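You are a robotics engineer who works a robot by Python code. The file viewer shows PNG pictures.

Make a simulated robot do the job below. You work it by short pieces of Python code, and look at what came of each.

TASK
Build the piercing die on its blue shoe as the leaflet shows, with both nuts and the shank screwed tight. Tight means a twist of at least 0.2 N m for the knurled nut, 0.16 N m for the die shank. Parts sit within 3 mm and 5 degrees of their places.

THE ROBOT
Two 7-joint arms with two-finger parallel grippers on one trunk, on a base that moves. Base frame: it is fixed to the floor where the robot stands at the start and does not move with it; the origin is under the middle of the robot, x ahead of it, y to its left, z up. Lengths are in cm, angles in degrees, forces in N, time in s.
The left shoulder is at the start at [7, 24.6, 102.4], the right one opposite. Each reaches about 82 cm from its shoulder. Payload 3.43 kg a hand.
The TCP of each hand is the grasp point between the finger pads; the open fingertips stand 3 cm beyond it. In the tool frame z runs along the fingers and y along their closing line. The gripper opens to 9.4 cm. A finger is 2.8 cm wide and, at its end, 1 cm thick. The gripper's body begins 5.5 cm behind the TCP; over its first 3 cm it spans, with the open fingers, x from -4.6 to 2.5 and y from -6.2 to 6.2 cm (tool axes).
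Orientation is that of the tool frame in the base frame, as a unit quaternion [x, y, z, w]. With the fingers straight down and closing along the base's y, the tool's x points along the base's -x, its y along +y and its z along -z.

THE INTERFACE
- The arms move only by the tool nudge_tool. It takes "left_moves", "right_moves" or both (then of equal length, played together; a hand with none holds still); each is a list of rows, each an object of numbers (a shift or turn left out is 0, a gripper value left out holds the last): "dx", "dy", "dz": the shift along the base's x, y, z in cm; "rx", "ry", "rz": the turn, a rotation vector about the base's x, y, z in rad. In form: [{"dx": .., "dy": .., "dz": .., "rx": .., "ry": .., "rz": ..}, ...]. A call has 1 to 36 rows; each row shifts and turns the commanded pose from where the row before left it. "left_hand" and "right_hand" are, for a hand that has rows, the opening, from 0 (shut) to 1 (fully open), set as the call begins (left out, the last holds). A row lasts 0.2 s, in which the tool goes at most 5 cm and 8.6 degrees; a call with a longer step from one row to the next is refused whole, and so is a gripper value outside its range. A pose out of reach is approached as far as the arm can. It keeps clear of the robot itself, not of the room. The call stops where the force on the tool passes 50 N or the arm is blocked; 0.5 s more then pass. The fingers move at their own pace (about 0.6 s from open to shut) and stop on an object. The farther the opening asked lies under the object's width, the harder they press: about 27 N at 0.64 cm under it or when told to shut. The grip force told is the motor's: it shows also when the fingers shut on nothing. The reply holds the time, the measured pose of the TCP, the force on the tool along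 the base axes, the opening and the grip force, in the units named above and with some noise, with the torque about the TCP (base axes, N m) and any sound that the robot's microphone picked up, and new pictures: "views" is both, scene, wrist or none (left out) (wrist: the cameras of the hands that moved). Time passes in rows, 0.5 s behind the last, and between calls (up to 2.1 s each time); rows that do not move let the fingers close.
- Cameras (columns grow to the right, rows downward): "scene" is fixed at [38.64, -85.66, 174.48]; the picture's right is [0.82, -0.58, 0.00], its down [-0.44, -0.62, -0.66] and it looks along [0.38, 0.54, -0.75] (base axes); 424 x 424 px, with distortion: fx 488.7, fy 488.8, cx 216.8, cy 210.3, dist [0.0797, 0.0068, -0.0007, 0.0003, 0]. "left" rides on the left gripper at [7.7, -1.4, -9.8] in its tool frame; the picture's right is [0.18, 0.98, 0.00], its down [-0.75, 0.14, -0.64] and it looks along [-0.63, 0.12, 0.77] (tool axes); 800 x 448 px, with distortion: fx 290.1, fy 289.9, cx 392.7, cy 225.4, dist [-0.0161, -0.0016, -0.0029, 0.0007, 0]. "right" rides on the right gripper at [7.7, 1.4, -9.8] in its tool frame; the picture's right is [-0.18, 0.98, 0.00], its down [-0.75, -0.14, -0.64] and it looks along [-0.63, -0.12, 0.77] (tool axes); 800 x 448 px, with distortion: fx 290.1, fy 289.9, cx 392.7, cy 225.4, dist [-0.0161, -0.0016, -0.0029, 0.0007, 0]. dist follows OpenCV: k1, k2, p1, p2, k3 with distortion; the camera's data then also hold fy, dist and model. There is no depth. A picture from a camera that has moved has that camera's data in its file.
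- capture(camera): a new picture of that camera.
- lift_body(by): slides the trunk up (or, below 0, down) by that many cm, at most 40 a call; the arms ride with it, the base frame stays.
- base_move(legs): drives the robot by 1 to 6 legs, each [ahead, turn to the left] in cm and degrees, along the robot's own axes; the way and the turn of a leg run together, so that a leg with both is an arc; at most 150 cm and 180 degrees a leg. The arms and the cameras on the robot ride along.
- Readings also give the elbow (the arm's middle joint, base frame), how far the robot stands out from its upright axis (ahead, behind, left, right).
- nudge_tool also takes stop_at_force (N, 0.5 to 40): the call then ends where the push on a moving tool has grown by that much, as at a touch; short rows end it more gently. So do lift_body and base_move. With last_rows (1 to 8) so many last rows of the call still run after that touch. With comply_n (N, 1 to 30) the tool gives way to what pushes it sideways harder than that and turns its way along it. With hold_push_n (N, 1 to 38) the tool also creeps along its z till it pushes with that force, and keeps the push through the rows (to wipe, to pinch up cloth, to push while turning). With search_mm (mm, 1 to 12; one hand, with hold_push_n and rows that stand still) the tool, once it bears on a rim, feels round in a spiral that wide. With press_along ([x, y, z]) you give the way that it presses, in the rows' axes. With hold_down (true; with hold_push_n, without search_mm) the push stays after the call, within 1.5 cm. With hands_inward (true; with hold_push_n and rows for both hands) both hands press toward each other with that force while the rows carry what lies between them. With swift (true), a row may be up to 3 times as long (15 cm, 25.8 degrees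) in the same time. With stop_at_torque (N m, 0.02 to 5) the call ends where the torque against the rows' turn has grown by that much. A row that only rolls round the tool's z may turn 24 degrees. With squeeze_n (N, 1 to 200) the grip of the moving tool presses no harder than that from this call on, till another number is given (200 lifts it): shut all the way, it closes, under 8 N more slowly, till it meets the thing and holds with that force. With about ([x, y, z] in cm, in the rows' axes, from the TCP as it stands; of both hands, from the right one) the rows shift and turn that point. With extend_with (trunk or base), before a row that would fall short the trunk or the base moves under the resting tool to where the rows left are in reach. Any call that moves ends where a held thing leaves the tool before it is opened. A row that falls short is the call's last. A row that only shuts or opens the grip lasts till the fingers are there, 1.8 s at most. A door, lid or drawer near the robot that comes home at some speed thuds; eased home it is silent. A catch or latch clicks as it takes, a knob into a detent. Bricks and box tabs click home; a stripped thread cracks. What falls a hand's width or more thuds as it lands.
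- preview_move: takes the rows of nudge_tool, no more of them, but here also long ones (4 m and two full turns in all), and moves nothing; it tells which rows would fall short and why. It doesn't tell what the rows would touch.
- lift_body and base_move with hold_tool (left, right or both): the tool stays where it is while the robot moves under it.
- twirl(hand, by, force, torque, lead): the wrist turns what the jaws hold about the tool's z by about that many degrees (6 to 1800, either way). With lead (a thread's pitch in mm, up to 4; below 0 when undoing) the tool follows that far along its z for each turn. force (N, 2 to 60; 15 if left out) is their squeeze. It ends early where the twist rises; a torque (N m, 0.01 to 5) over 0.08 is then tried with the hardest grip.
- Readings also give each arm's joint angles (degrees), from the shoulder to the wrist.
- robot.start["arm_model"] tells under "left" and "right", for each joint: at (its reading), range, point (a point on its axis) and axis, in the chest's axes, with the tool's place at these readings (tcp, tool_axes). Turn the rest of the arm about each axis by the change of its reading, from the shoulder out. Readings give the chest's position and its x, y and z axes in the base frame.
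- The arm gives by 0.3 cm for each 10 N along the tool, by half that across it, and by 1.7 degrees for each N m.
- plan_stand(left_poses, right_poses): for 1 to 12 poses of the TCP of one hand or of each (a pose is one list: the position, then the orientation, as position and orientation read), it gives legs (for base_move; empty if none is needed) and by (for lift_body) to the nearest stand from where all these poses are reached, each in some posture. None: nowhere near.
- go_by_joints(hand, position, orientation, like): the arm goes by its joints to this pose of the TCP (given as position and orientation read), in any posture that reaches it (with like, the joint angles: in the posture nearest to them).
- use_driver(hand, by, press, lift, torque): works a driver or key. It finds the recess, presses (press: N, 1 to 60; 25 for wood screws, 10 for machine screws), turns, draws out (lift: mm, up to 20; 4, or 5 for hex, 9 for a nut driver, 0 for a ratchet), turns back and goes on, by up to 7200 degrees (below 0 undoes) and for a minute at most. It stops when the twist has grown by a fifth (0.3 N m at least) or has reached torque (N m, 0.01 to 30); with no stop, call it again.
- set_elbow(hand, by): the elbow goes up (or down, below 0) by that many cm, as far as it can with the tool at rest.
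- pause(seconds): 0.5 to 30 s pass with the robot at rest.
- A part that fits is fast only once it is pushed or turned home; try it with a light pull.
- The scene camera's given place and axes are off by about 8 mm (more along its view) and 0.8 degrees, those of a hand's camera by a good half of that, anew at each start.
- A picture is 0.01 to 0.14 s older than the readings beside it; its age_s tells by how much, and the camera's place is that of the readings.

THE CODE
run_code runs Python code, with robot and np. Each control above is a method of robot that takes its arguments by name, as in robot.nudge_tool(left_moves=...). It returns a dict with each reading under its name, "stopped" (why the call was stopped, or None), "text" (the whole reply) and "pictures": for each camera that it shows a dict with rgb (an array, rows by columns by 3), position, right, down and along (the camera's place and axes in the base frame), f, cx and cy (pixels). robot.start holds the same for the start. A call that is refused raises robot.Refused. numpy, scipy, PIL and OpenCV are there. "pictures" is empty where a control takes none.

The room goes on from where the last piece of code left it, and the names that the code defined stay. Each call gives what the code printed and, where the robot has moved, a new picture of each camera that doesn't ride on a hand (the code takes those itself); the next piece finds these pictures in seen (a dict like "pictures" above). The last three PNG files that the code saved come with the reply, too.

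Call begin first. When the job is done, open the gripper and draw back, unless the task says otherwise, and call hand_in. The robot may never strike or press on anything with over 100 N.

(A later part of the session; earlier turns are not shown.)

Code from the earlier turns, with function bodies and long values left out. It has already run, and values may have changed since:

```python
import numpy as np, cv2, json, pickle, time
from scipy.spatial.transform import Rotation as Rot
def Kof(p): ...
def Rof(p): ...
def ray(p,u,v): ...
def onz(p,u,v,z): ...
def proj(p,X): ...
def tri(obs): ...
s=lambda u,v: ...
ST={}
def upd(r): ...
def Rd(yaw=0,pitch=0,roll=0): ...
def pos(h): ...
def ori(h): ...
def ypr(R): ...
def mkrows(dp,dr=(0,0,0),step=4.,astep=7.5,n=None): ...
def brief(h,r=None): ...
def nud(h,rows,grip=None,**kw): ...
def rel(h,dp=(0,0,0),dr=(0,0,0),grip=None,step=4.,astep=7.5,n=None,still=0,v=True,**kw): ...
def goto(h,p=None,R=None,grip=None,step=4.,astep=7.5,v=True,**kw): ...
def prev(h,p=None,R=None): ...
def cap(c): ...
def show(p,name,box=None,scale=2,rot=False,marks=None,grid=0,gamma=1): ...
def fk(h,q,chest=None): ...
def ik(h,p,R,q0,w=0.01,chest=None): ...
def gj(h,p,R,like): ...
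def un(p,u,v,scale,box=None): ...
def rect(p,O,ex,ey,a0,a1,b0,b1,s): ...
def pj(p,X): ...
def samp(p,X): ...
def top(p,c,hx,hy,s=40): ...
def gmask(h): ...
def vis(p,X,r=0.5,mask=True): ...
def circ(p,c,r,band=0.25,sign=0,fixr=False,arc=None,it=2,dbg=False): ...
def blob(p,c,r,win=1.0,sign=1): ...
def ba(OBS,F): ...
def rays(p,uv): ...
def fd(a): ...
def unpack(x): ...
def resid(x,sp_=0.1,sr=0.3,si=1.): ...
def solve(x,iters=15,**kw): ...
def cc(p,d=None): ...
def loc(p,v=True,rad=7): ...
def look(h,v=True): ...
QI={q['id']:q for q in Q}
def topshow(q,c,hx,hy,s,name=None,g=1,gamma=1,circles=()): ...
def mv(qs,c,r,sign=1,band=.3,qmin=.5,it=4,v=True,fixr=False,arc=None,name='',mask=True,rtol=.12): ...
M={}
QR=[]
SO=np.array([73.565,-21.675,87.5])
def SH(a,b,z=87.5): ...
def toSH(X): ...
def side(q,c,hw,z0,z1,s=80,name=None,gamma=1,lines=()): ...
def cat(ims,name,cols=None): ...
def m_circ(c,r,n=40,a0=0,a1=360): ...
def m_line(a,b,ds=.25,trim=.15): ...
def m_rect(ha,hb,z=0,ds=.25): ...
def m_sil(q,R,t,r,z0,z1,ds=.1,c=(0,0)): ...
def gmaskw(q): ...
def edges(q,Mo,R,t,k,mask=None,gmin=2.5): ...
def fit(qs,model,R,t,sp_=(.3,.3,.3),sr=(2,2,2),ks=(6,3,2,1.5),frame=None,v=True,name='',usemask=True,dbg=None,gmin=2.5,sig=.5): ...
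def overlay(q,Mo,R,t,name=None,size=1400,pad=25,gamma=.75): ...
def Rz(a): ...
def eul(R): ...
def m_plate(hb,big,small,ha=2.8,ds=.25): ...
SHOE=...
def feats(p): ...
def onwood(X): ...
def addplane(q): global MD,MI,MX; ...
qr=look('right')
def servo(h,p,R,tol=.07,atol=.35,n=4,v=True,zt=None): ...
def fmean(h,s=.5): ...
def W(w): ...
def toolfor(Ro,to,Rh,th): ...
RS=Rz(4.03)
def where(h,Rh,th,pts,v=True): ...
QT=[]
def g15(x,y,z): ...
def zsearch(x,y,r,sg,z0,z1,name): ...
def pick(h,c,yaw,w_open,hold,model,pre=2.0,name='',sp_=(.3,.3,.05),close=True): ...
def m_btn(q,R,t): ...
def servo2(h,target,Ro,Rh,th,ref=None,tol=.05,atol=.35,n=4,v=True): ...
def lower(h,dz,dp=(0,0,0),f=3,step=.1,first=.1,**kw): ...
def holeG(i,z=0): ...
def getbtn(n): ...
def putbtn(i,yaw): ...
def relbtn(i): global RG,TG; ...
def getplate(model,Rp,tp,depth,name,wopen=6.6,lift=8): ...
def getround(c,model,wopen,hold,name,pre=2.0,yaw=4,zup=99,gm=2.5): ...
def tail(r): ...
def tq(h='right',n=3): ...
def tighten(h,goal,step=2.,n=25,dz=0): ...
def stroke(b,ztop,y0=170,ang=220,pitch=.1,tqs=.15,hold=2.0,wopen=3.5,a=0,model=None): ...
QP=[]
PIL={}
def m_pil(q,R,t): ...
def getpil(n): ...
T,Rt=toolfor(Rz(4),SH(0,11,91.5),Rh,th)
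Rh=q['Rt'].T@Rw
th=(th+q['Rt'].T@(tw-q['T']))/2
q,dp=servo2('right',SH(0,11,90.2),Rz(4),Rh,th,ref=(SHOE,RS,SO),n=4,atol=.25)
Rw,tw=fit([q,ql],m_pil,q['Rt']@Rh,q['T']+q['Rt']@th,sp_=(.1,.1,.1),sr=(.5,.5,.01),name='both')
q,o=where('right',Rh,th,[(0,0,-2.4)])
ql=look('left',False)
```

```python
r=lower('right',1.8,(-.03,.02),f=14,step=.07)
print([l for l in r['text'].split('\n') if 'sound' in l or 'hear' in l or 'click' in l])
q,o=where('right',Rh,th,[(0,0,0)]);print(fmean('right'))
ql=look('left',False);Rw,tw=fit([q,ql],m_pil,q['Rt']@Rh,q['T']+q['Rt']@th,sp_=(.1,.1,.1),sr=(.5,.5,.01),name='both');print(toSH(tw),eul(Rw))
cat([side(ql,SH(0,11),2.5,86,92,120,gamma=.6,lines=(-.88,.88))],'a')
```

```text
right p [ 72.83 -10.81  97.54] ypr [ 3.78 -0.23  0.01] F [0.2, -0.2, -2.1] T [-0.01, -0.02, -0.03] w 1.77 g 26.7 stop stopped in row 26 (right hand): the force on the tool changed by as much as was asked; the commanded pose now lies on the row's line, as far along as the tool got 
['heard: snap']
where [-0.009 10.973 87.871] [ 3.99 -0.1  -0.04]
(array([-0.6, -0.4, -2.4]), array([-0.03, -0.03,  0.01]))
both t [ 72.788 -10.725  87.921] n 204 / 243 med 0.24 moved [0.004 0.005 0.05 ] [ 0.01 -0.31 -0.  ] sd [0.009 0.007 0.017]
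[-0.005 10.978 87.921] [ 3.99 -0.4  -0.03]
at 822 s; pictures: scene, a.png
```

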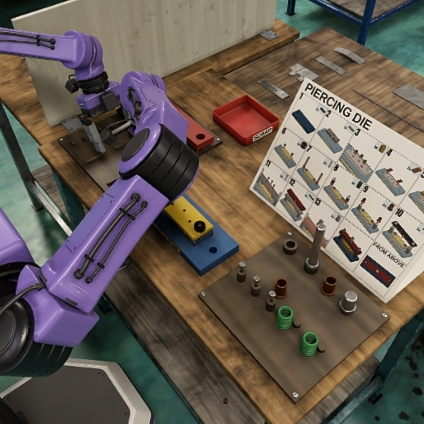

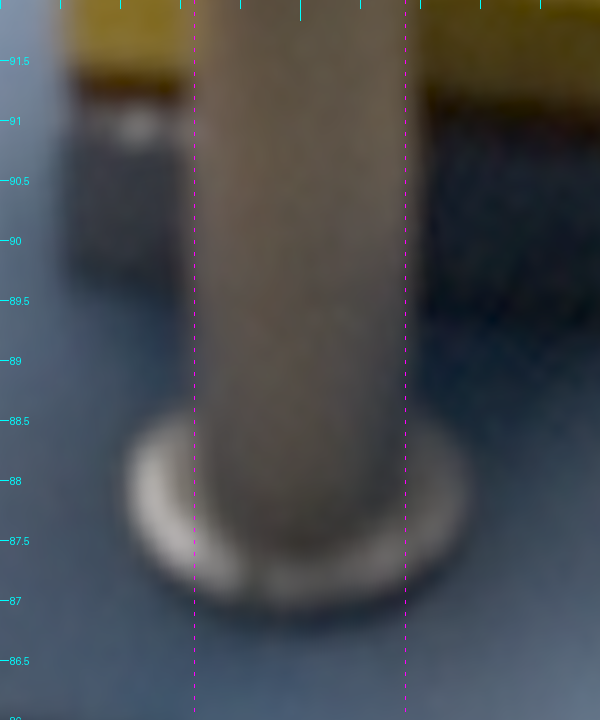

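```python
def heard(r): return [l for l in r['text'].split('\n') if l.startswith('heard')]
def brief(h,r=None):
    print(h,'p',pos(h),'ypr',ypr(ori(h)).round(2),'F',ST[h+'_contact_force'],'T',ST[h+'_wrist_torque'],'w',ST[h+'_width'],'g',ST[h+'_finger_force'],'stop',(ST.get('stopped') or '')[:60],heard(r) if r else '')
_nud=nud
def nud(h,rows,grip=None,**kw):
    r=_nud(h,rows,grip,**kw)
    if heard(r):print('!!',heard(r))
    return r
r=rel('right',[0,0,.15],step=.05,still=2,stop_at_force=7);print(fmean('right'))
q,o=where('right',Rh,th,[(0,0,0)])
rel('right',[0,0,-.15],still=1,v=False);rel('right',grip=W(3.5),still=3,v=False)
rel('right',[0,0,9],step=2,v=False)
goto('left',[72,8,101],Rd(-80,0),step=3,v=False)
goto('right',[80,-35,107],Rd(4),step=3,v=False)
Rh,th=getpil('P2')
goto('right',[78,-36,107],Rd(4),step=3,v=False)
T,Rt=toolfor(Rz(4),SH(0,-11,97),Rh,th);goto('right',T,Rt,step=2,v=False)
T,Rt=toolfor(Rz(4),SH(0,-11,91),Rh,th);goto('right',T,Rt,step=1.5,still=2,v=False)
q,dp=servo2('right',SH(0,-11,90.2),Rz(4),Rh,th,ref=(SHOE,RS,SO),n=4,atol=.25)
overlay(q,m_pil(q,q['Rt']@Rh,q['T']+q['Rt']@th),q['Rt']@Rh,q['T']+q['Rt']@th,'b',pad=50)
```

```text
right p [ 72.83 -10.81  97.54] ypr [ 3.78 -0.23  0.01] F [-1.4, 0.0, -6.4] T [-0.02, 0.0, 0.0] w 1.77 g 27.1 stop  []
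(array([-2.1, -0.5, -6.2]), array([-0.02, -0.01, -0.02]))
where [-0.    10.972 87.87 ] [ 3.97 -0.06 -0.06]
loc 235 n 89 / 145 med 0.58 d [-0.136  0.164  0.013] [-0.06 -0.02  0.09]
right p [ 89.47 -48.23  98.34] ypr [4.01 0.23 0.11] F [0.0, 0.2, -0.4] T [0.0, 0.01, 0.06] w 3.19 g 0.1 stop  []
servo right 0 err [-0.008  0.052 -0.066] [-0.08  0.22  0.08] T [ 89.462 -48.151  98.366]
P2 t [ 89.442 -48.075  88.489] n 193 / 224 med 0.1 moved [-0.012  0.024 -0.011] [ 0.02 -0.12  0.  ] sd [0.011 0.005 0.015]
[0.054 0.066 9.877]
right p [ 89.47 -48.21  98.33] ypr [4.01 0.23 0.11] F [0.6, 0.0, 0.6] T [-0.03, 0.02, -0.01] w 1.78 g 26.9 stop  []
right p [ 89.57 -48.15 101.04] ypr [4.01 0.23 0.11] F [-0.4, -0.8, -2.8] T [-0.01, -0.03, -0.03] w 1.78 g 27.0 stop  []
right p [ 89.58 -48.15 106.9 ] ypr [4.01 0.23 0.11] F [-0.2, 0.7, -3.3] T [0.04, -0.04, 0.01] w 1.78 g 26.6 stop  []
inhand t [0.032 0.051 9.854] n 110 / 120 med 0.13 moved [0.015 0.016 0.002] [-0.02 -0.34  0.  ] sd [0.013 0.007 0.026]
[179.96   0.13 179.91]
servo 2 err [-0.024  0.039  0.018] [-0.09  0.09 -0.17] bias [-0.016  0.023 -0.001]
at 848 s; pictures: scene, a.png, b.png
```

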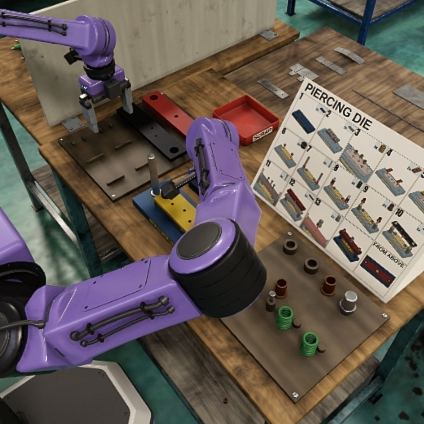

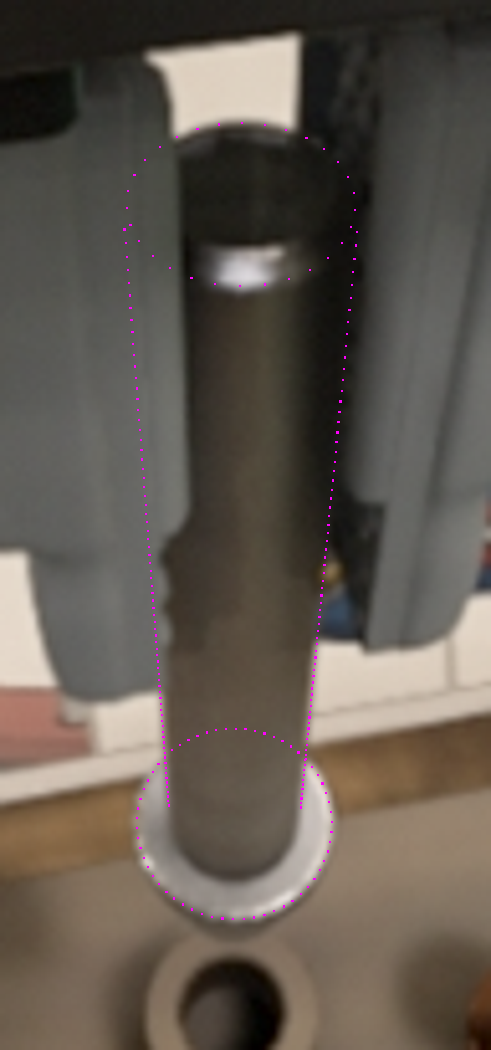

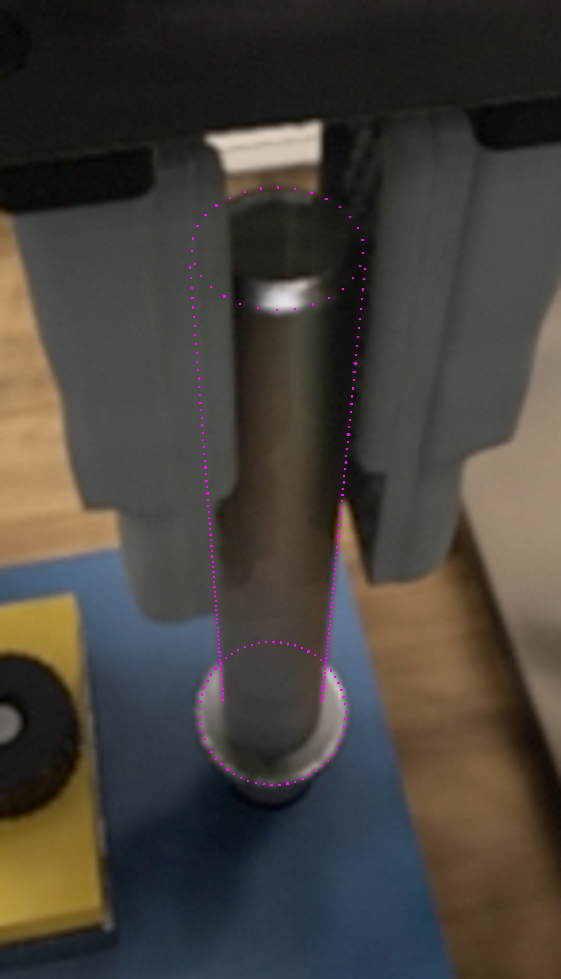

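```python
r=lower('right',1.2,dp,f=4,step=.07)
q,o=where('right',Rh,th,[(0,0,-2.4)])
if o[0][2]<87.1:
    r=lower('right',1.8,(SH(0,-11)-SH(*o[0][:2]))*.7,f=14,step=.07)
    q,o=where('right',Rh,th,[(0,0,0)])
    r=rel('right',[0,0,.15],step=.05,still=2,stop_at_force=7);print(fmean('right'))
    q,o=where('right',Rh,th,[(0,0,0)])
```

```text
right p [ 74.34 -32.68  99.63] ypr [4.24 0.   0.11] F [0.4, 0.1, -2.9] T [-0.06, -0.04, 0.03] w 1.78 g 26.9 stop stopped in row 10 (right hand): the force on the tool change []
where [ -0.021 -10.951  87.339] [ 4.19 -0.14 -0.04]
at 851 s; pictures: scene
```

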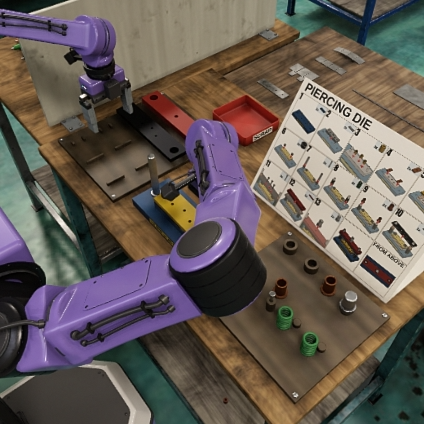

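```python
r=lower('right',.8,SH(0,-10.985)-SH(*o[0][:2]),f=6,step=.07,first=.05)
q,o=where('right',Rh,th,[(0,0,-2.4)])
if o[0][2]<87.1:
    r=lower('right',1.9,(SH(0,-10.985)-SH(*o[0][:2]))*.7,f=14,step=.07)
    q,o=where('right',Rh,th,[(0,0,0)])
    r=rel('right',[0,0,.15],step=.05,still=2,stop_at_force=7);print(fmean('right'))
    q,o=where('right',Rh,th,[(0,0,0)])
```

```text
right p [ 74.34 -32.74  98.88] ypr [ 4.24  0.11 -0.  ] F [0.9, -0.5, -2.3] T [-0.06, -0.1, 0.0] w 1.78 g 27.0 stop  []
where [ -0.001 -10.969  86.635] [ 4.19 -0.18 -0.09]
!! ['heard: snap']
right p [ 74.37 -32.7   97.67] ypr [ 4.13  0.11 -0.  ] F [-0.9, 0.5, -2.4] T [-0.11, -0.1, -0.01] w 1.78 g 27.0 stop stopped in row 25 (right hand): the force on the tool change ['heard: snap']
where [  0.019 -10.983  87.847] [ 4.19 -0.28 -0.08]
right p [ 74.37 -32.7   97.67] ypr [ 4.13  0.23 -0.01] F [-0.4, 0.3, -5.9] T [-0.18, -0.23, 0.0] w 1.78 g 26.8 stop  []
(array([ 0.1, -1.4, -5.4]), array([-0.15, -0.25, -0.01]))
where [  0.006 -10.991  87.854] [ 4.21 -0.28 -0.07]
at 861 s; pictures: scene
```

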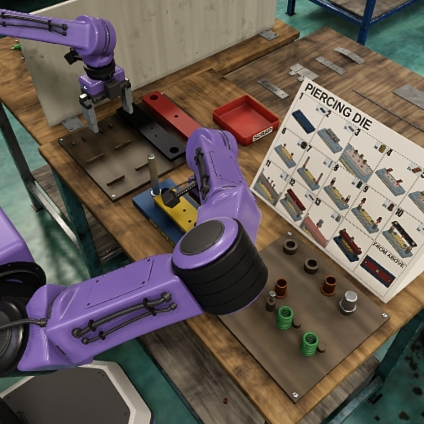

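```python
rel('right',[0,0,-.15],still=1,v=False);rel('right',grip=W(3.5),still=3,v=False)
rel('right',[0,0,9],step=2,v=False)
QP2=[]
for P_,y,pt in [([70,-22,106],4,0),([72,-36,106],45,-5),([72,-12,106.5],-25,-5)]:
    goto('right',P_,Rd(y,pt),grip=1,still=3,v=False);QP2.append(look('right'))
PP={}
for b in(11,-11):
    PP[b]=fit(QP2,m_pil,np.eye(3),SH(0,b,87.9),sp_=(.1,.1,.1),sr=(.5,.5,.01),name='pil');R_,t_=PP[b];print(toSH(t_),toSH(t_+R_@[0,0,12]))
def m_spr(q,R,t): return m_sil(q,R,t,1.4,-4.6,-.4,.05)
for n in('s1','s2'):
    c=M[n][0].copy();c[2]=91.15
    R_,t_=fit(QT+[QI[15],QI[30],QI[31],QR[1]],m_spr,np.eye(3),c,sp_=(.2,.2,.001),sr=(1,1,.01),name=n,ks=(4,3,2),dbg='a' if n=='s1' else 'b');print(eul(R_));M[n+'f']=(R_,t_)
show(QP2[0],'c',rot=True)
```

```text
loc 246 n 371 / 443 med 0.26 d [ 0.018 -0.011  0.09 ] [-0.04 -0.04 -0.12]
loc 247 n 268 / 321 med 0.27 d [-0.07  -0.045  0.057] [ 0.04 -0.    0.1 ]
loc 248 n 445 / 532 med 0.23 d [ 0.048  0.072 -0.06 ] [-0.03  0.04 -0.  ]
pil t [ 72.795 -10.723  87.853] n 339 / 419 med 0.31 moved [ 0.003 -0.021 -0.047] [ 0.09 -0.06 -0.  ] sd [0.009 0.008 0.016]
[ 0.001 10.979 87.853] [-0.013 10.962 99.853]
pil t [ 74.336 -32.639  87.882] n 304 / 356 med 0.2 moved [-0.002  0.009 -0.018] [-0.07 -0.16  0.  ] sd [0.009 0.009 0.024]
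[ -0.001 -10.991  87.882] [ -0.034 -10.974  99.882]
s1 t [ 75.906 -54.875  91.15 ] n 640 / 1514 med 0.74 moved [ 0.001 -0.015  0.   ] [0.35 0.97 0.  ] sd [0.008 0.006 0.001]
[0.   0.97 0.35]
s2 t [ 76.22  -61.601  91.15 ] n 798 / 1536 med 0.57 moved [ 0.098  0.008 -0.   ] [-0.97  1.58  0.  ] sd [0.007 0.007 0.001]
[-0.01  1.58 -0.97]
at 870 s; pictures: scene, a.png, b.png, c.png
```

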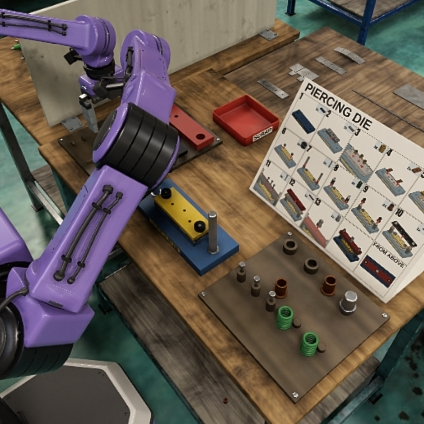

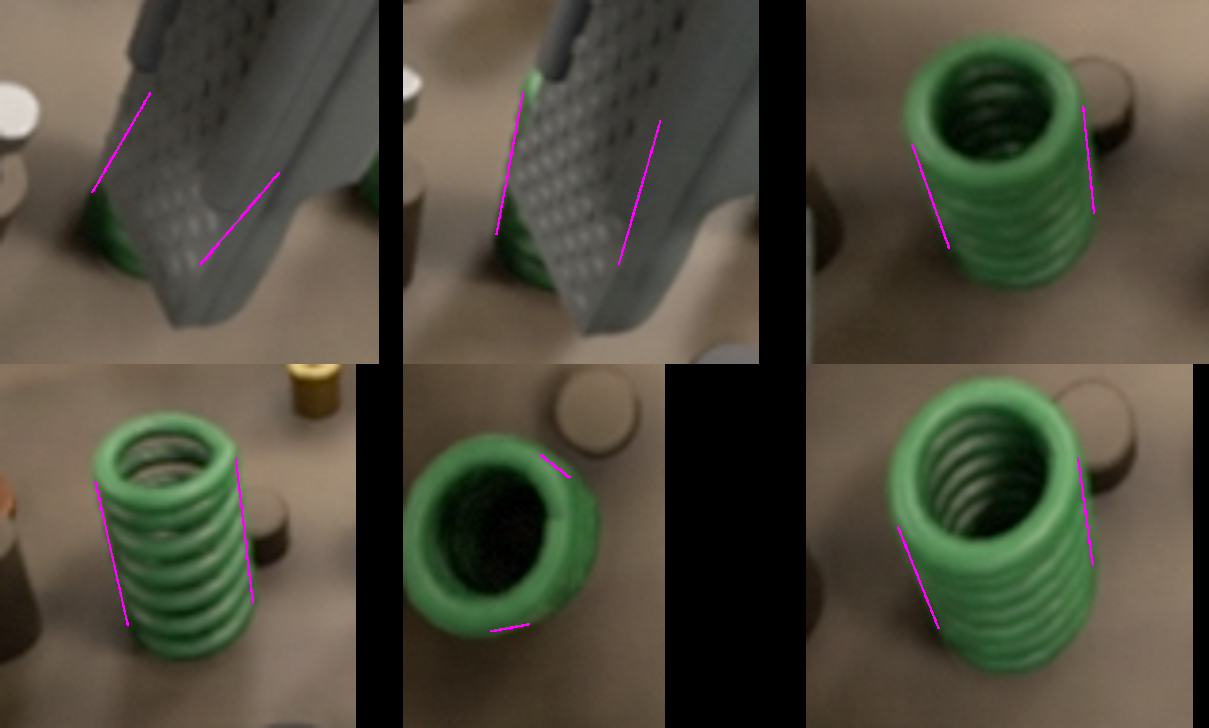

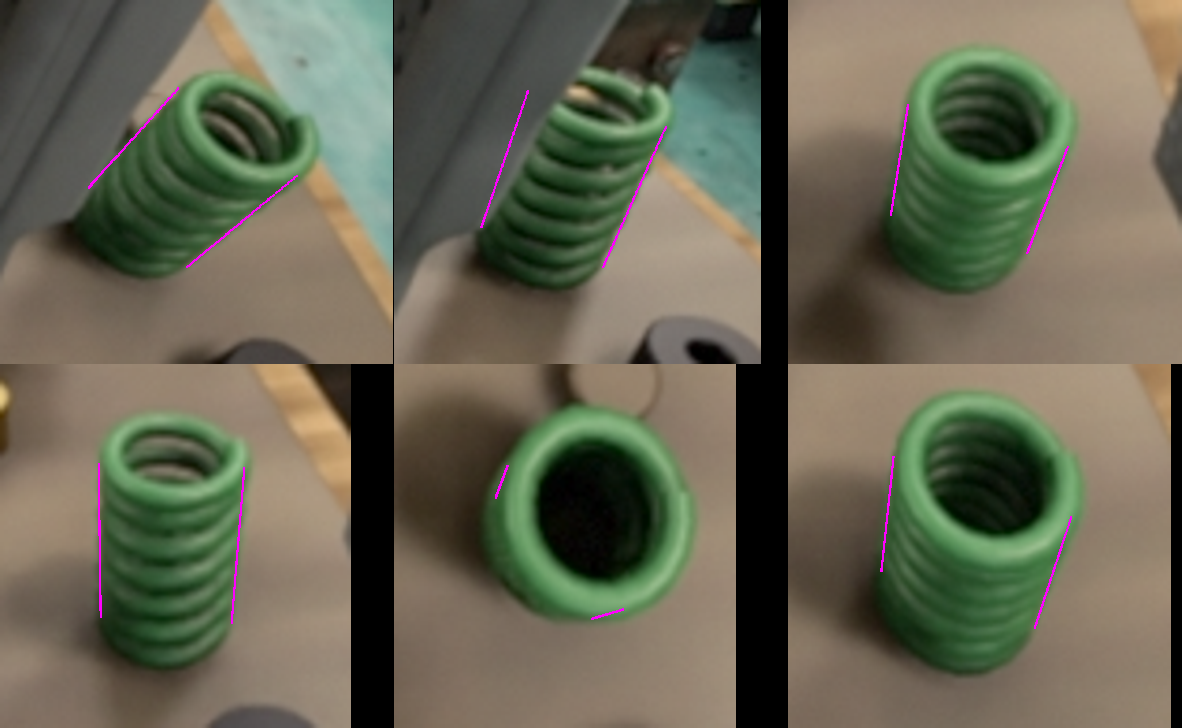

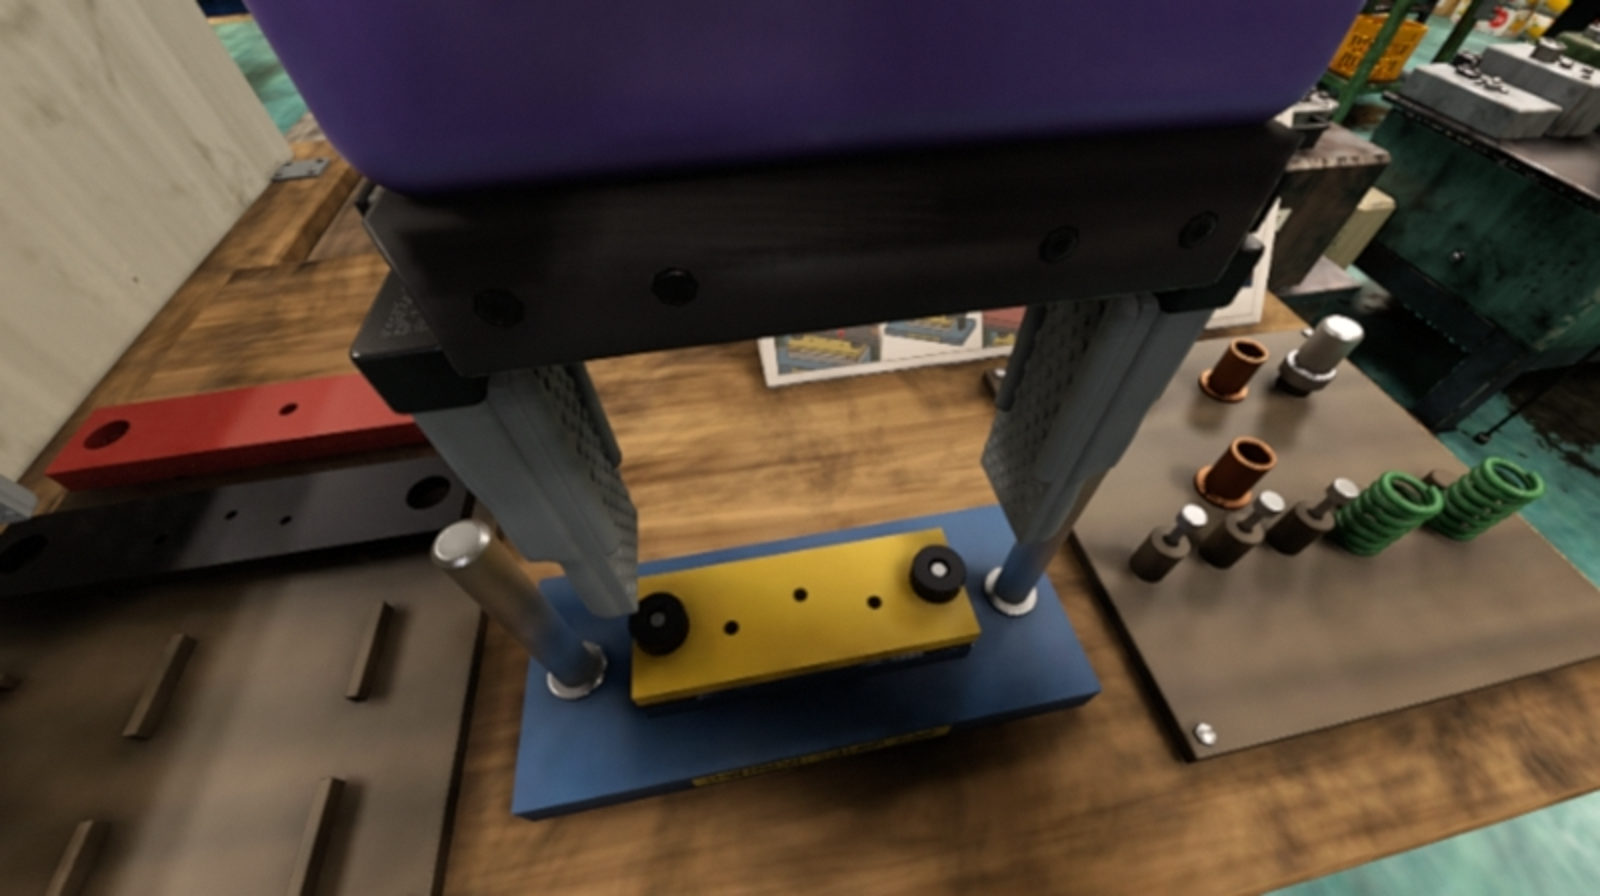

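```python
def m_spr(q,R,t): return np.vstack([m_sil(q,R,t,1.38,-4.6,-.4,.1),m_circ((0,0,-.22),1.39,60),m_circ((0,0,-.22),.95,40)])
for n in('s1','s2'):
    c=M[n][0].copy();c[2]=91.15
    R_,t_=fit(QT+[QI[15],QI[30],QI[31],QR[1]],m_spr,np.eye(3),c,sp_=(.2,.2,.1),sr=.01,name=n,ks=(4,3,2));M[n+'f']=t_
goto('right',[72,-45,106],Rd(4),step=3,v=False)
Rh,th=getround(M['s1f'],m_spr,3.7,1.6,'s1',pre=2.0)
rel('right',[0,0,7],step=1.2,still=2)
q=look('right',False);Rh,th=fit(q,m_spr,Rh,th,sp_=(.1,.02,.02),sr=.01,frame='tool',name='inhand');print(eul(Rh))
overlay(q,m_spr(q,q['Rt']@Rh,q['T']+q['Rt']@th),q['Rt']@Rh,q['T']+q['Rt']@th,'a',pad=40)
```

```text
s1 t [ 75.949 -54.863  91.156] n 826 / 1681 med 0.61 moved [ 0.044 -0.004  0.006] [-0.  0. -0.] sd [0.003 0.003 0.007]
s2 t [ 76.152 -61.598  91.166] n 668 / 1692 med 0.75 moved [0.03  0.011 0.016] [-0.  0.  0.] sd [0.005 0.003 0.009]
s1 t [ 75.893 -54.921  91.161] n 89 / 174 med 0.57 moved [-0.056 -0.058  0.005] [-0.  0. -0.] sd [0.015 0.006 0.027]
right p [ 75.84 -55.01  92.94] ypr [ 4.13  0.11 -0.  ] F [0.6, -0.2, -0.6] T [-0.01, 0.0, 0.0] w 3.67 g 0.0 stop  []
s1 t [ 75.905 -54.81   91.164] n 89 / 174 med 0.57 moved [0.011 0.111 0.004] [ 0. -0.  0.] sd [0.019 0.005 0.026]
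in tool [-0.011  0.028  1.634]
right p [ 75.85 -54.99  92.92] ypr [ 4.24 -0.   -0.11] F [0.3, 0.8, -1.0] T [0.01, 0.03, 0.0] w 2.9 g 27.1 stop  []
gripped t [-0.008  0.001  1.63 ] n 53 / 103 med 0.51 moved [-0.002 -0.019  0.004] [-0.  0.  0.] sd [0.014 0.007 0.019]
right p [ 75.87 -54.85  99.87] ypr [ 4.01  0.11 -0.  ] F [-1.1, -0.4, -0.4] T [0.01, 0.03, -0.03] w 2.9 g 27.0 stop  []
inhand t [-0.012  0.     1.631] n 63 / 111 med 0.49 moved [ 0.004 -0.    -0.001] [-0.  0. -0.] sd [0.014 0.007 0.019]
[-179.84   -0.09 -179.96]
at 880 s; pictures: scene, a.png
```

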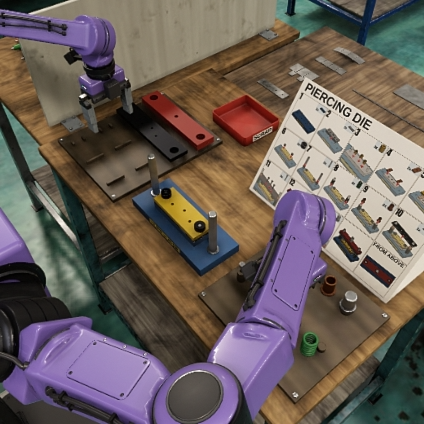

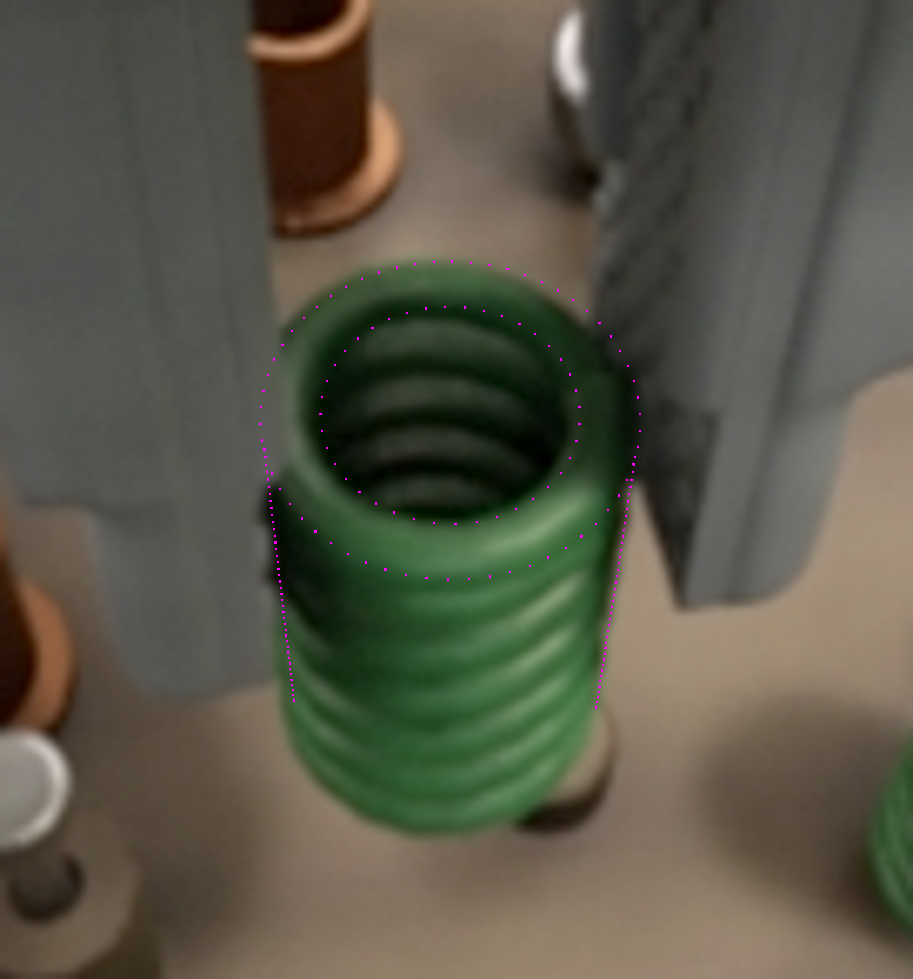

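```python
def m_spr(q,R,t): return np.vstack([m_sil(q,R,t,1.44,-4.6,-.4,.1),m_circ((0,0,-.22),1.44,60),m_circ((0,0,-.22),1.0,40)])
Rh,th=fit(q,m_spr,Rh,[th[0],.035,th[2]],sp_=(.1,.02,.02),sr=.01,frame='tool',name='inhand')
PT={11:SH(-.01,10.965),-11:SH(-.025,-10.98)}
def onpillar(b,Rh,th,Hh,yaw=94):
    Rh=Rh@Rz(0);c=PT[b].copy();c[2]=99.87+Hh+.3
    goto('right',[pos('right')[0],pos('right')[1],c[2]+th[2]+2.5],step=3,v=False)
    goto('right',c+[0,0,th[2]+2.5],Rd(yaw),step=3,v=False)
    goto('right',c+[0,0,th[2]+.3],Rd(yaw),step=2,still=2,v=False)
    q,dp=servo2('right',c,Rz(yaw),Rh,th,ref=(SHOE,RS,SO),n=4,atol=.3)
    r=lower('right',1.3,dp,f=4,step=.08)
    q,o=where('right',Rh,th,[(0,0,-Hh)]);print(fmean('right'))
    return q,o[0],r
q,o,r=onpillar(11,Rh,th,5.0)
overlay(q,m_spr(q,q['Rt']@Rh,q['T']+q['Rt']@th),q['Rt']@Rh,q['T']+q['Rt']@th,'a',pad=60)
```

```text
inhand t [-0.063  0.043  1.631] n 58 / 113 med 0.51 moved [ 0.05   0.009 -0.   ] [0. 0. 0.] sd [0.013 0.007 0.019]
servo 4 err [ 0.021 -0.003 -0.011] [-0.05 -0.12 -0.2 ] bias [0.001 0.001 0.004]
right p [ 72.82 -10.71 105.51] ypr [94.3   0.09  0.24] F [-0.2, 0.2, -0.1] T [0.04, -0.01, 0.03] w 2.9 g 26.8 stop  []
where [ 0.018 10.993 98.93 ] [94.22 -0.06  0.14]
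(array([ 0.6, -0.4, -0.8]), array([ 0.02,  0.  , -0.01]))
at 893 s; pictures: scene, a.png
```

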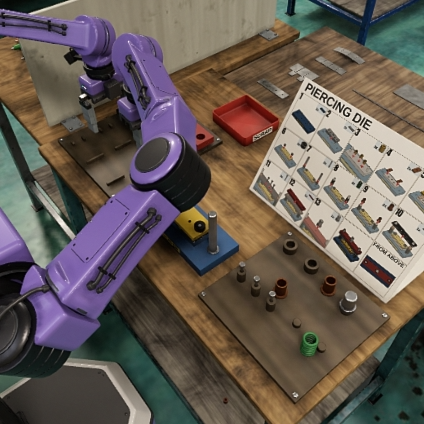

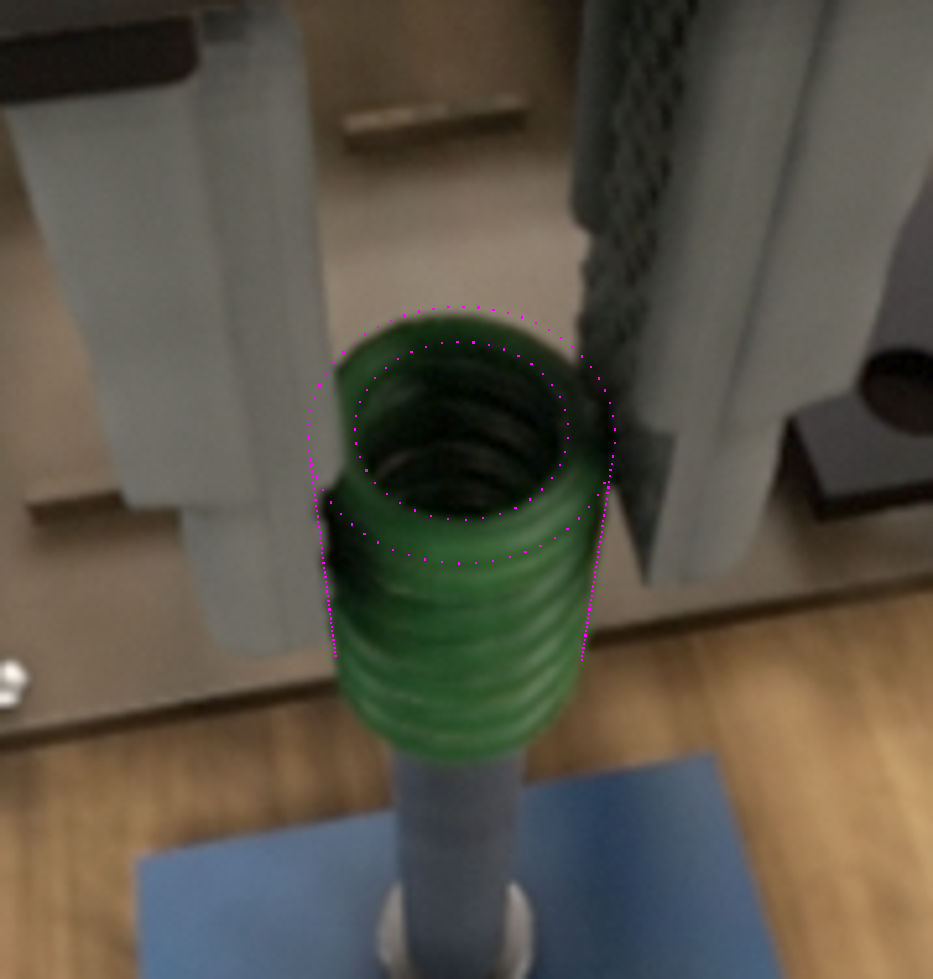

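```python
def slide(ztcp,f=5,step=.35):
    q=look('right',False);dz=q['T'][2]-ztcp
    r=nud('right',mkrows([0,0,-dz],n=min(36,max(1,int(dz/step)+1))),stop_at_force=f);brief('right',r);return r
r=slide(94.75)
q,o=where('right',Rh,th,[(0,0,-5)])
if o[0][2]<88.5:
    rel('right',grip=W(4.2),still=3,v=False)
    rel('right',[0,0,10.5],step=2,still=1,v=False,stop_at_force=6)
    q=look('right',False);show(q,'a',rot=True,scale=3,box=(220,0,580,260))
    goto('right',[74,-40,106],Rd(30),step=3,v=False)
    Rh,th=getround(M['s2f'],m_spr,3.7,1.6,'s2',pre=2.0);th[1]=.035
    rel('right',[0,0,7],step=1.2,still=2)
    q=look('right',False);Rh,th=fit(q,m_spr,Rh,th,sp_=(.03,.01,.02),sr=.01,frame='tool',name='inhand')
    q,o,r=onpillar(-11,Rh,th,5.0)
    overlay(q,m_spr(q,q['Rt']@Rh,q['T']+q['Rt']@th),q['Rt']@Rh,q['T']+q['Rt']@th,'b',pad=60)
```

```text
right p [ 72.76 -10.89  94.61] ypr [94.3   0.09  0.24] F [0.1, -0.5, -0.8] T [-0.01, 0.06, -0.03] w 2.9 g 26.7 stop  []
where [-0.024 10.965 88.029] [94.19 -0.03  0.13]
s2 t [ 76.123 -61.649  91.168] n 118 / 177 med 0.26 moved [-0.029 -0.051  0.003] [ 0. -0.  0.] sd [0.014 0.005 0.026]
right p [ 76.17 -61.75  92.67] ypr [ 3.78 -0.22  0.35] F [-0.9, -0.3, -0.1] T [-0.04, -0.01, -0.01] w 3.63 g 0.1 stop  []
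s2 t [ 76.123 -61.681  91.175] n 96 / 166 med 0.37 moved [-0.    -0.032  0.007] [ 0.  0. -0.] sd [0.014 0.004 0.024]
in tool [0.05  0.012 1.578]
right p [ 76.19 -61.75  92.63] ypr [ 3.78 -0.22  0.35] F [-0.2, 0.3, 0.5] T [0.01, 0.0, -0.03] w 2.85 g 26.8 stop  []
gripped t [0.034 0.05  1.583] n 49 / 108 med 0.76 moved [ 0.016  0.03  -0.005] [ 0. -0.  0.] sd [0.014 0.007 0.019]
right p [ 76.27 -61.83  99.71] ypr [ 3.78 -0.22  0.35] F [0.3, -0.1, -1.2] T [0.03, -0.02, -0.01] w 2.85 g 27.3 stop  []
inhand t [0.02  0.047 1.589] n 53 / 110 med 0.71 moved [ 0.014  0.012 -0.005] [ 0. -0.  0.] sd [0.012 0.006 0.018]
servo 1 err [-0.004 -0.033  0.006] [-0.02  0.16 -0.05] bias [-0.023  0.024  0.006]
right p [ 74.35 -32.65 105.53] ypr [93.81 -0.32  0.01] F [-0.2, 0.5, -1.7] T [0.02, 0.02, -0.02] w 2.85 g 26.9 stop  []
where [  0.022 -11.016  98.863] [94.09 -0.02 -0.17]
(array([ 0.8,  0.6, -0.2]), array([0.02, 0.05, 0.02]))
at 928 s; pictures: scene, a.png, b.png
```

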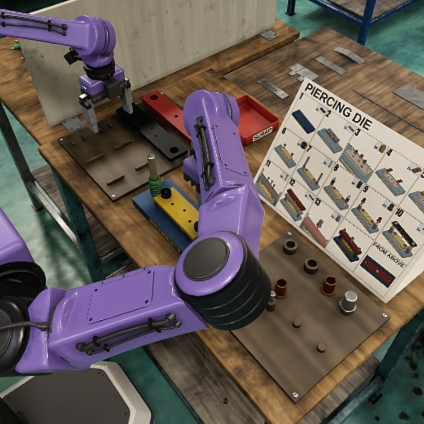

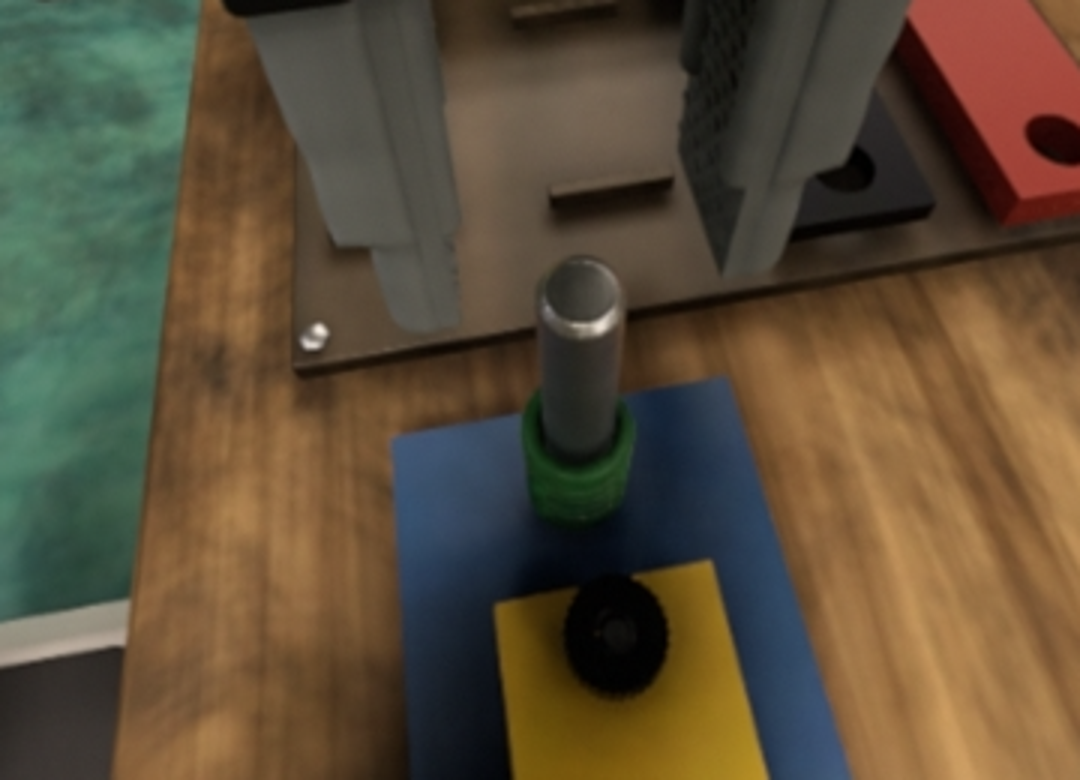

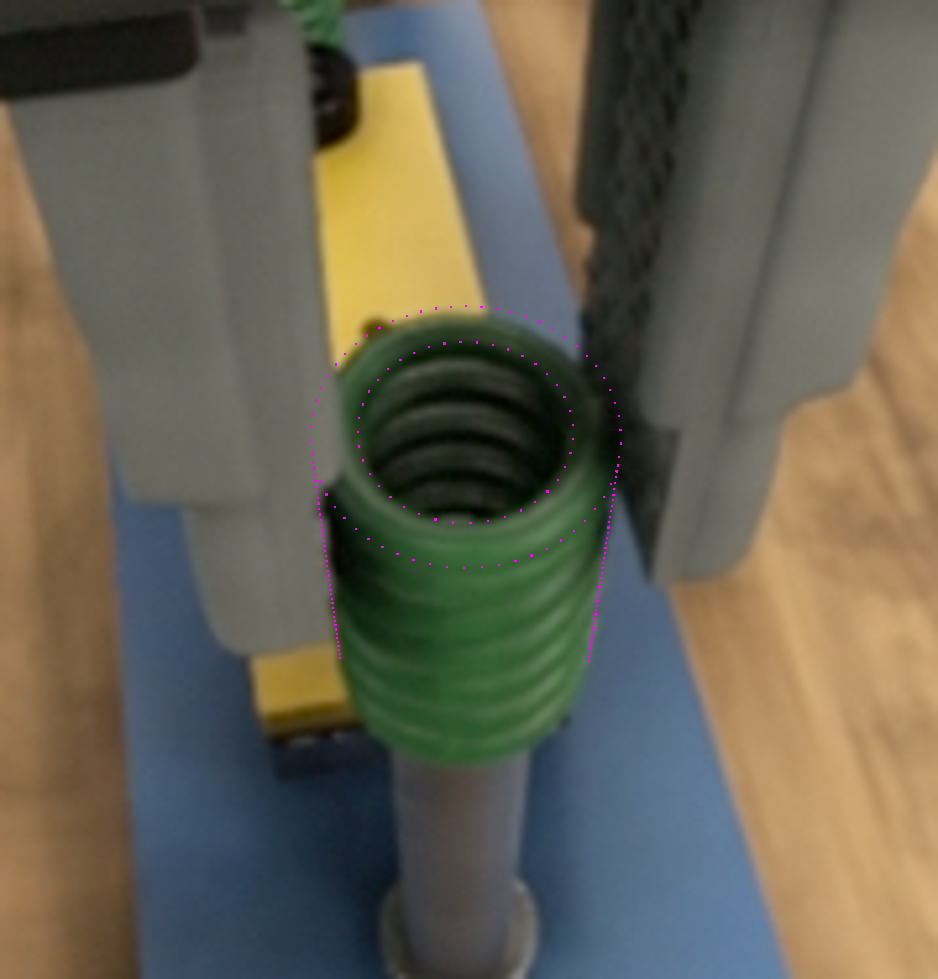

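```python
r=slide(94.75)
q,o=where('right',Rh,th,[(0,0,-5)])
assert o[0][2]<88.5
rel('right',grip=W(4.2),still=3,v=False)
rel('right',[0,0,10.5],step=2,still=1,v=False,stop_at_force=6)
goto('right',[78,-46,105],Rd(4),step=3,v=False)
def m_bush(q,R,t): return np.vstack([m_circ((0,0,0),1.17,60),m_circ((0,0,0),.925,48),m_sil(q,R,t,1.17,-3.2,-.1,.1)])
for n in('u1i','u2i'):
    R_,t_=fit(QT+[QI[15],QI[30],QI[31],qr]+QP,m_bush,np.eye(3),M[n][0],sp_=(.2,.2,.1),sr=.01,name=n,ks=(3,2,1.5));M[n+'f']=t_
Rh,th=getround(M['u1if'],m_bush,3.4,1.5,'u1',pre=2.5)
rel('right',[0,0,7],step=1.2,still=2)
q=look('right',False);Rh,th=fit(q,m_bush,Rh,th,sp_=(.1,.02,.02),sr=.01,frame='tool',name='inhand');print(eul(Rh))
overlay(q,np.vstack([m_bush(q,q['Rt']@Rh,q['T']+q['Rt']@th),m_circ((0,0,-3.4),1.6,60)]),q['Rt']@Rh,q['T']+q['Rt']@th,'a',pad=40)
```

```text
right p [ 74.32 -32.74  94.92] ypr [93.81 -0.32  0.01] F [0.2, -0.6, -1.3] T [-0.02, -0.03, 0.0] w 2.85 g 27.4 stop  []
where [ -0.005 -11.001  88.342] [94.11 -0.02 -0.16]
u1i t [ 80.089 -48.9    89.905] n 1733 / 2079 med 0.27 moved [ 0.001  0.007 -0.004] [0. 0. 0.] sd [0.003 0.002 0.005]
u2i t [ 88.672 -54.148  89.905] n 1122 / 1292 med 0.24 moved [ 0.013  0.012 -0.027] [0. 0. 0.] sd [0.007 0.003 0.011]
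u1 t [ 80.072 -48.884  89.914] n 125 / 170 med 0.31 moved [-0.017  0.016  0.009] [ 0. -0. -0.] sd [0.014 0.005 0.026]
right p [ 80.06 -48.97  91.55] ypr [ 4.24  0.22 -0.12] F [1.1, 0.3, -0.1] T [-0.02, -0.01, -0.01] w 3.36 g 0.0 stop  []
u1 t [ 80.092 -48.925  89.935] n 113 / 169 med 0.46 moved [ 0.02  -0.041  0.021] [ 0. -0. -0.] sd [0.017 0.005 0.023]
in tool [-0.023  0.018  1.511]
right p [ 80.05 -48.97  91.52] ypr [ 4.24  0.22 -0.12] F [-0.5, 0.3, 0.2] T [-0.02, -0.01, 0.01] w 2.3 g 26.3 stop  []
gripped t [-0.036  0.041  1.514] n 46 / 77 med 0.3 moved [ 0.014  0.021 -0.003] [ 0. -0. -0.] sd [0.013 0.008 0.019]
right p [ 80.13 -48.98  98.5 ] ypr [ 4.24  0.22 -0.12] F [0.2, -0.1, -0.6] T [-0.01, 0.0, 0.01] w 2.3 g 26.6 stop  []
inhand t [-0.031  0.046  1.514] n 49 / 76 med 0.22 moved [-0.005  0.004  0.   ] [-0. -0.  0.] sd [0.013 0.007 0.019]
[-179.68   -0.18 -179.79]
at 951 s; pictures: scene, a.png
```

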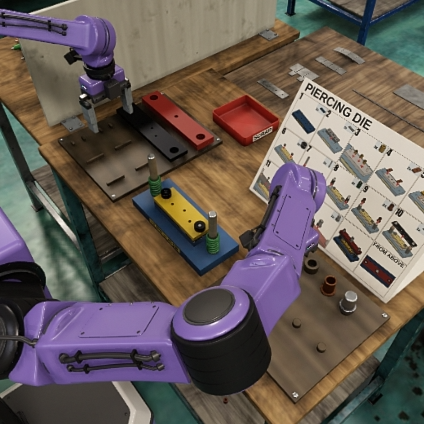

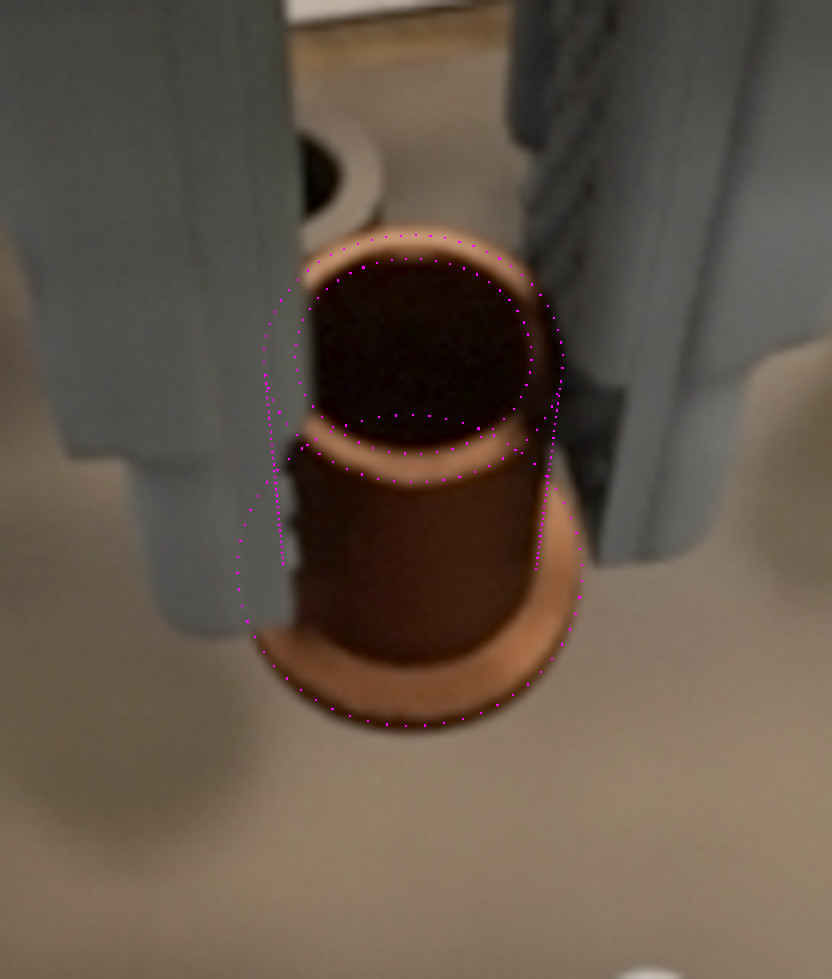

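```python
q,o,r=onpillar(11,Rh,th,3.75)
overlay(q,np.vstack([m_bush(q,q['Rt']@Rh,q['T']+q['Rt']@th),m_circ((0,0,-3.4),1.6,60)]),q['Rt']@Rh,q['T']+q['Rt']@th,'a',pad=60)
```

```text
servo 3 err [-0.009 -0.003 -0.006] [ 0.18 -0.02  0.19] bias [ 0.003 -0.003  0.01 ]
right p [ 72.75 -10.72 104.15] ypr [94.13 -0.    0.  ] F [0.1, -0.3, -1.2] T [-0.01, 0.0, -0.01] w 2.3 g 26.3 stop  []
where [ 0.039 10.969 98.991] [93.82  0.11  0.01]
(array([0.1, 0.8, 0.5]), array([ 0.02, -0.04,  0.02]))
at 962 s; pictures: scene, a.png
```

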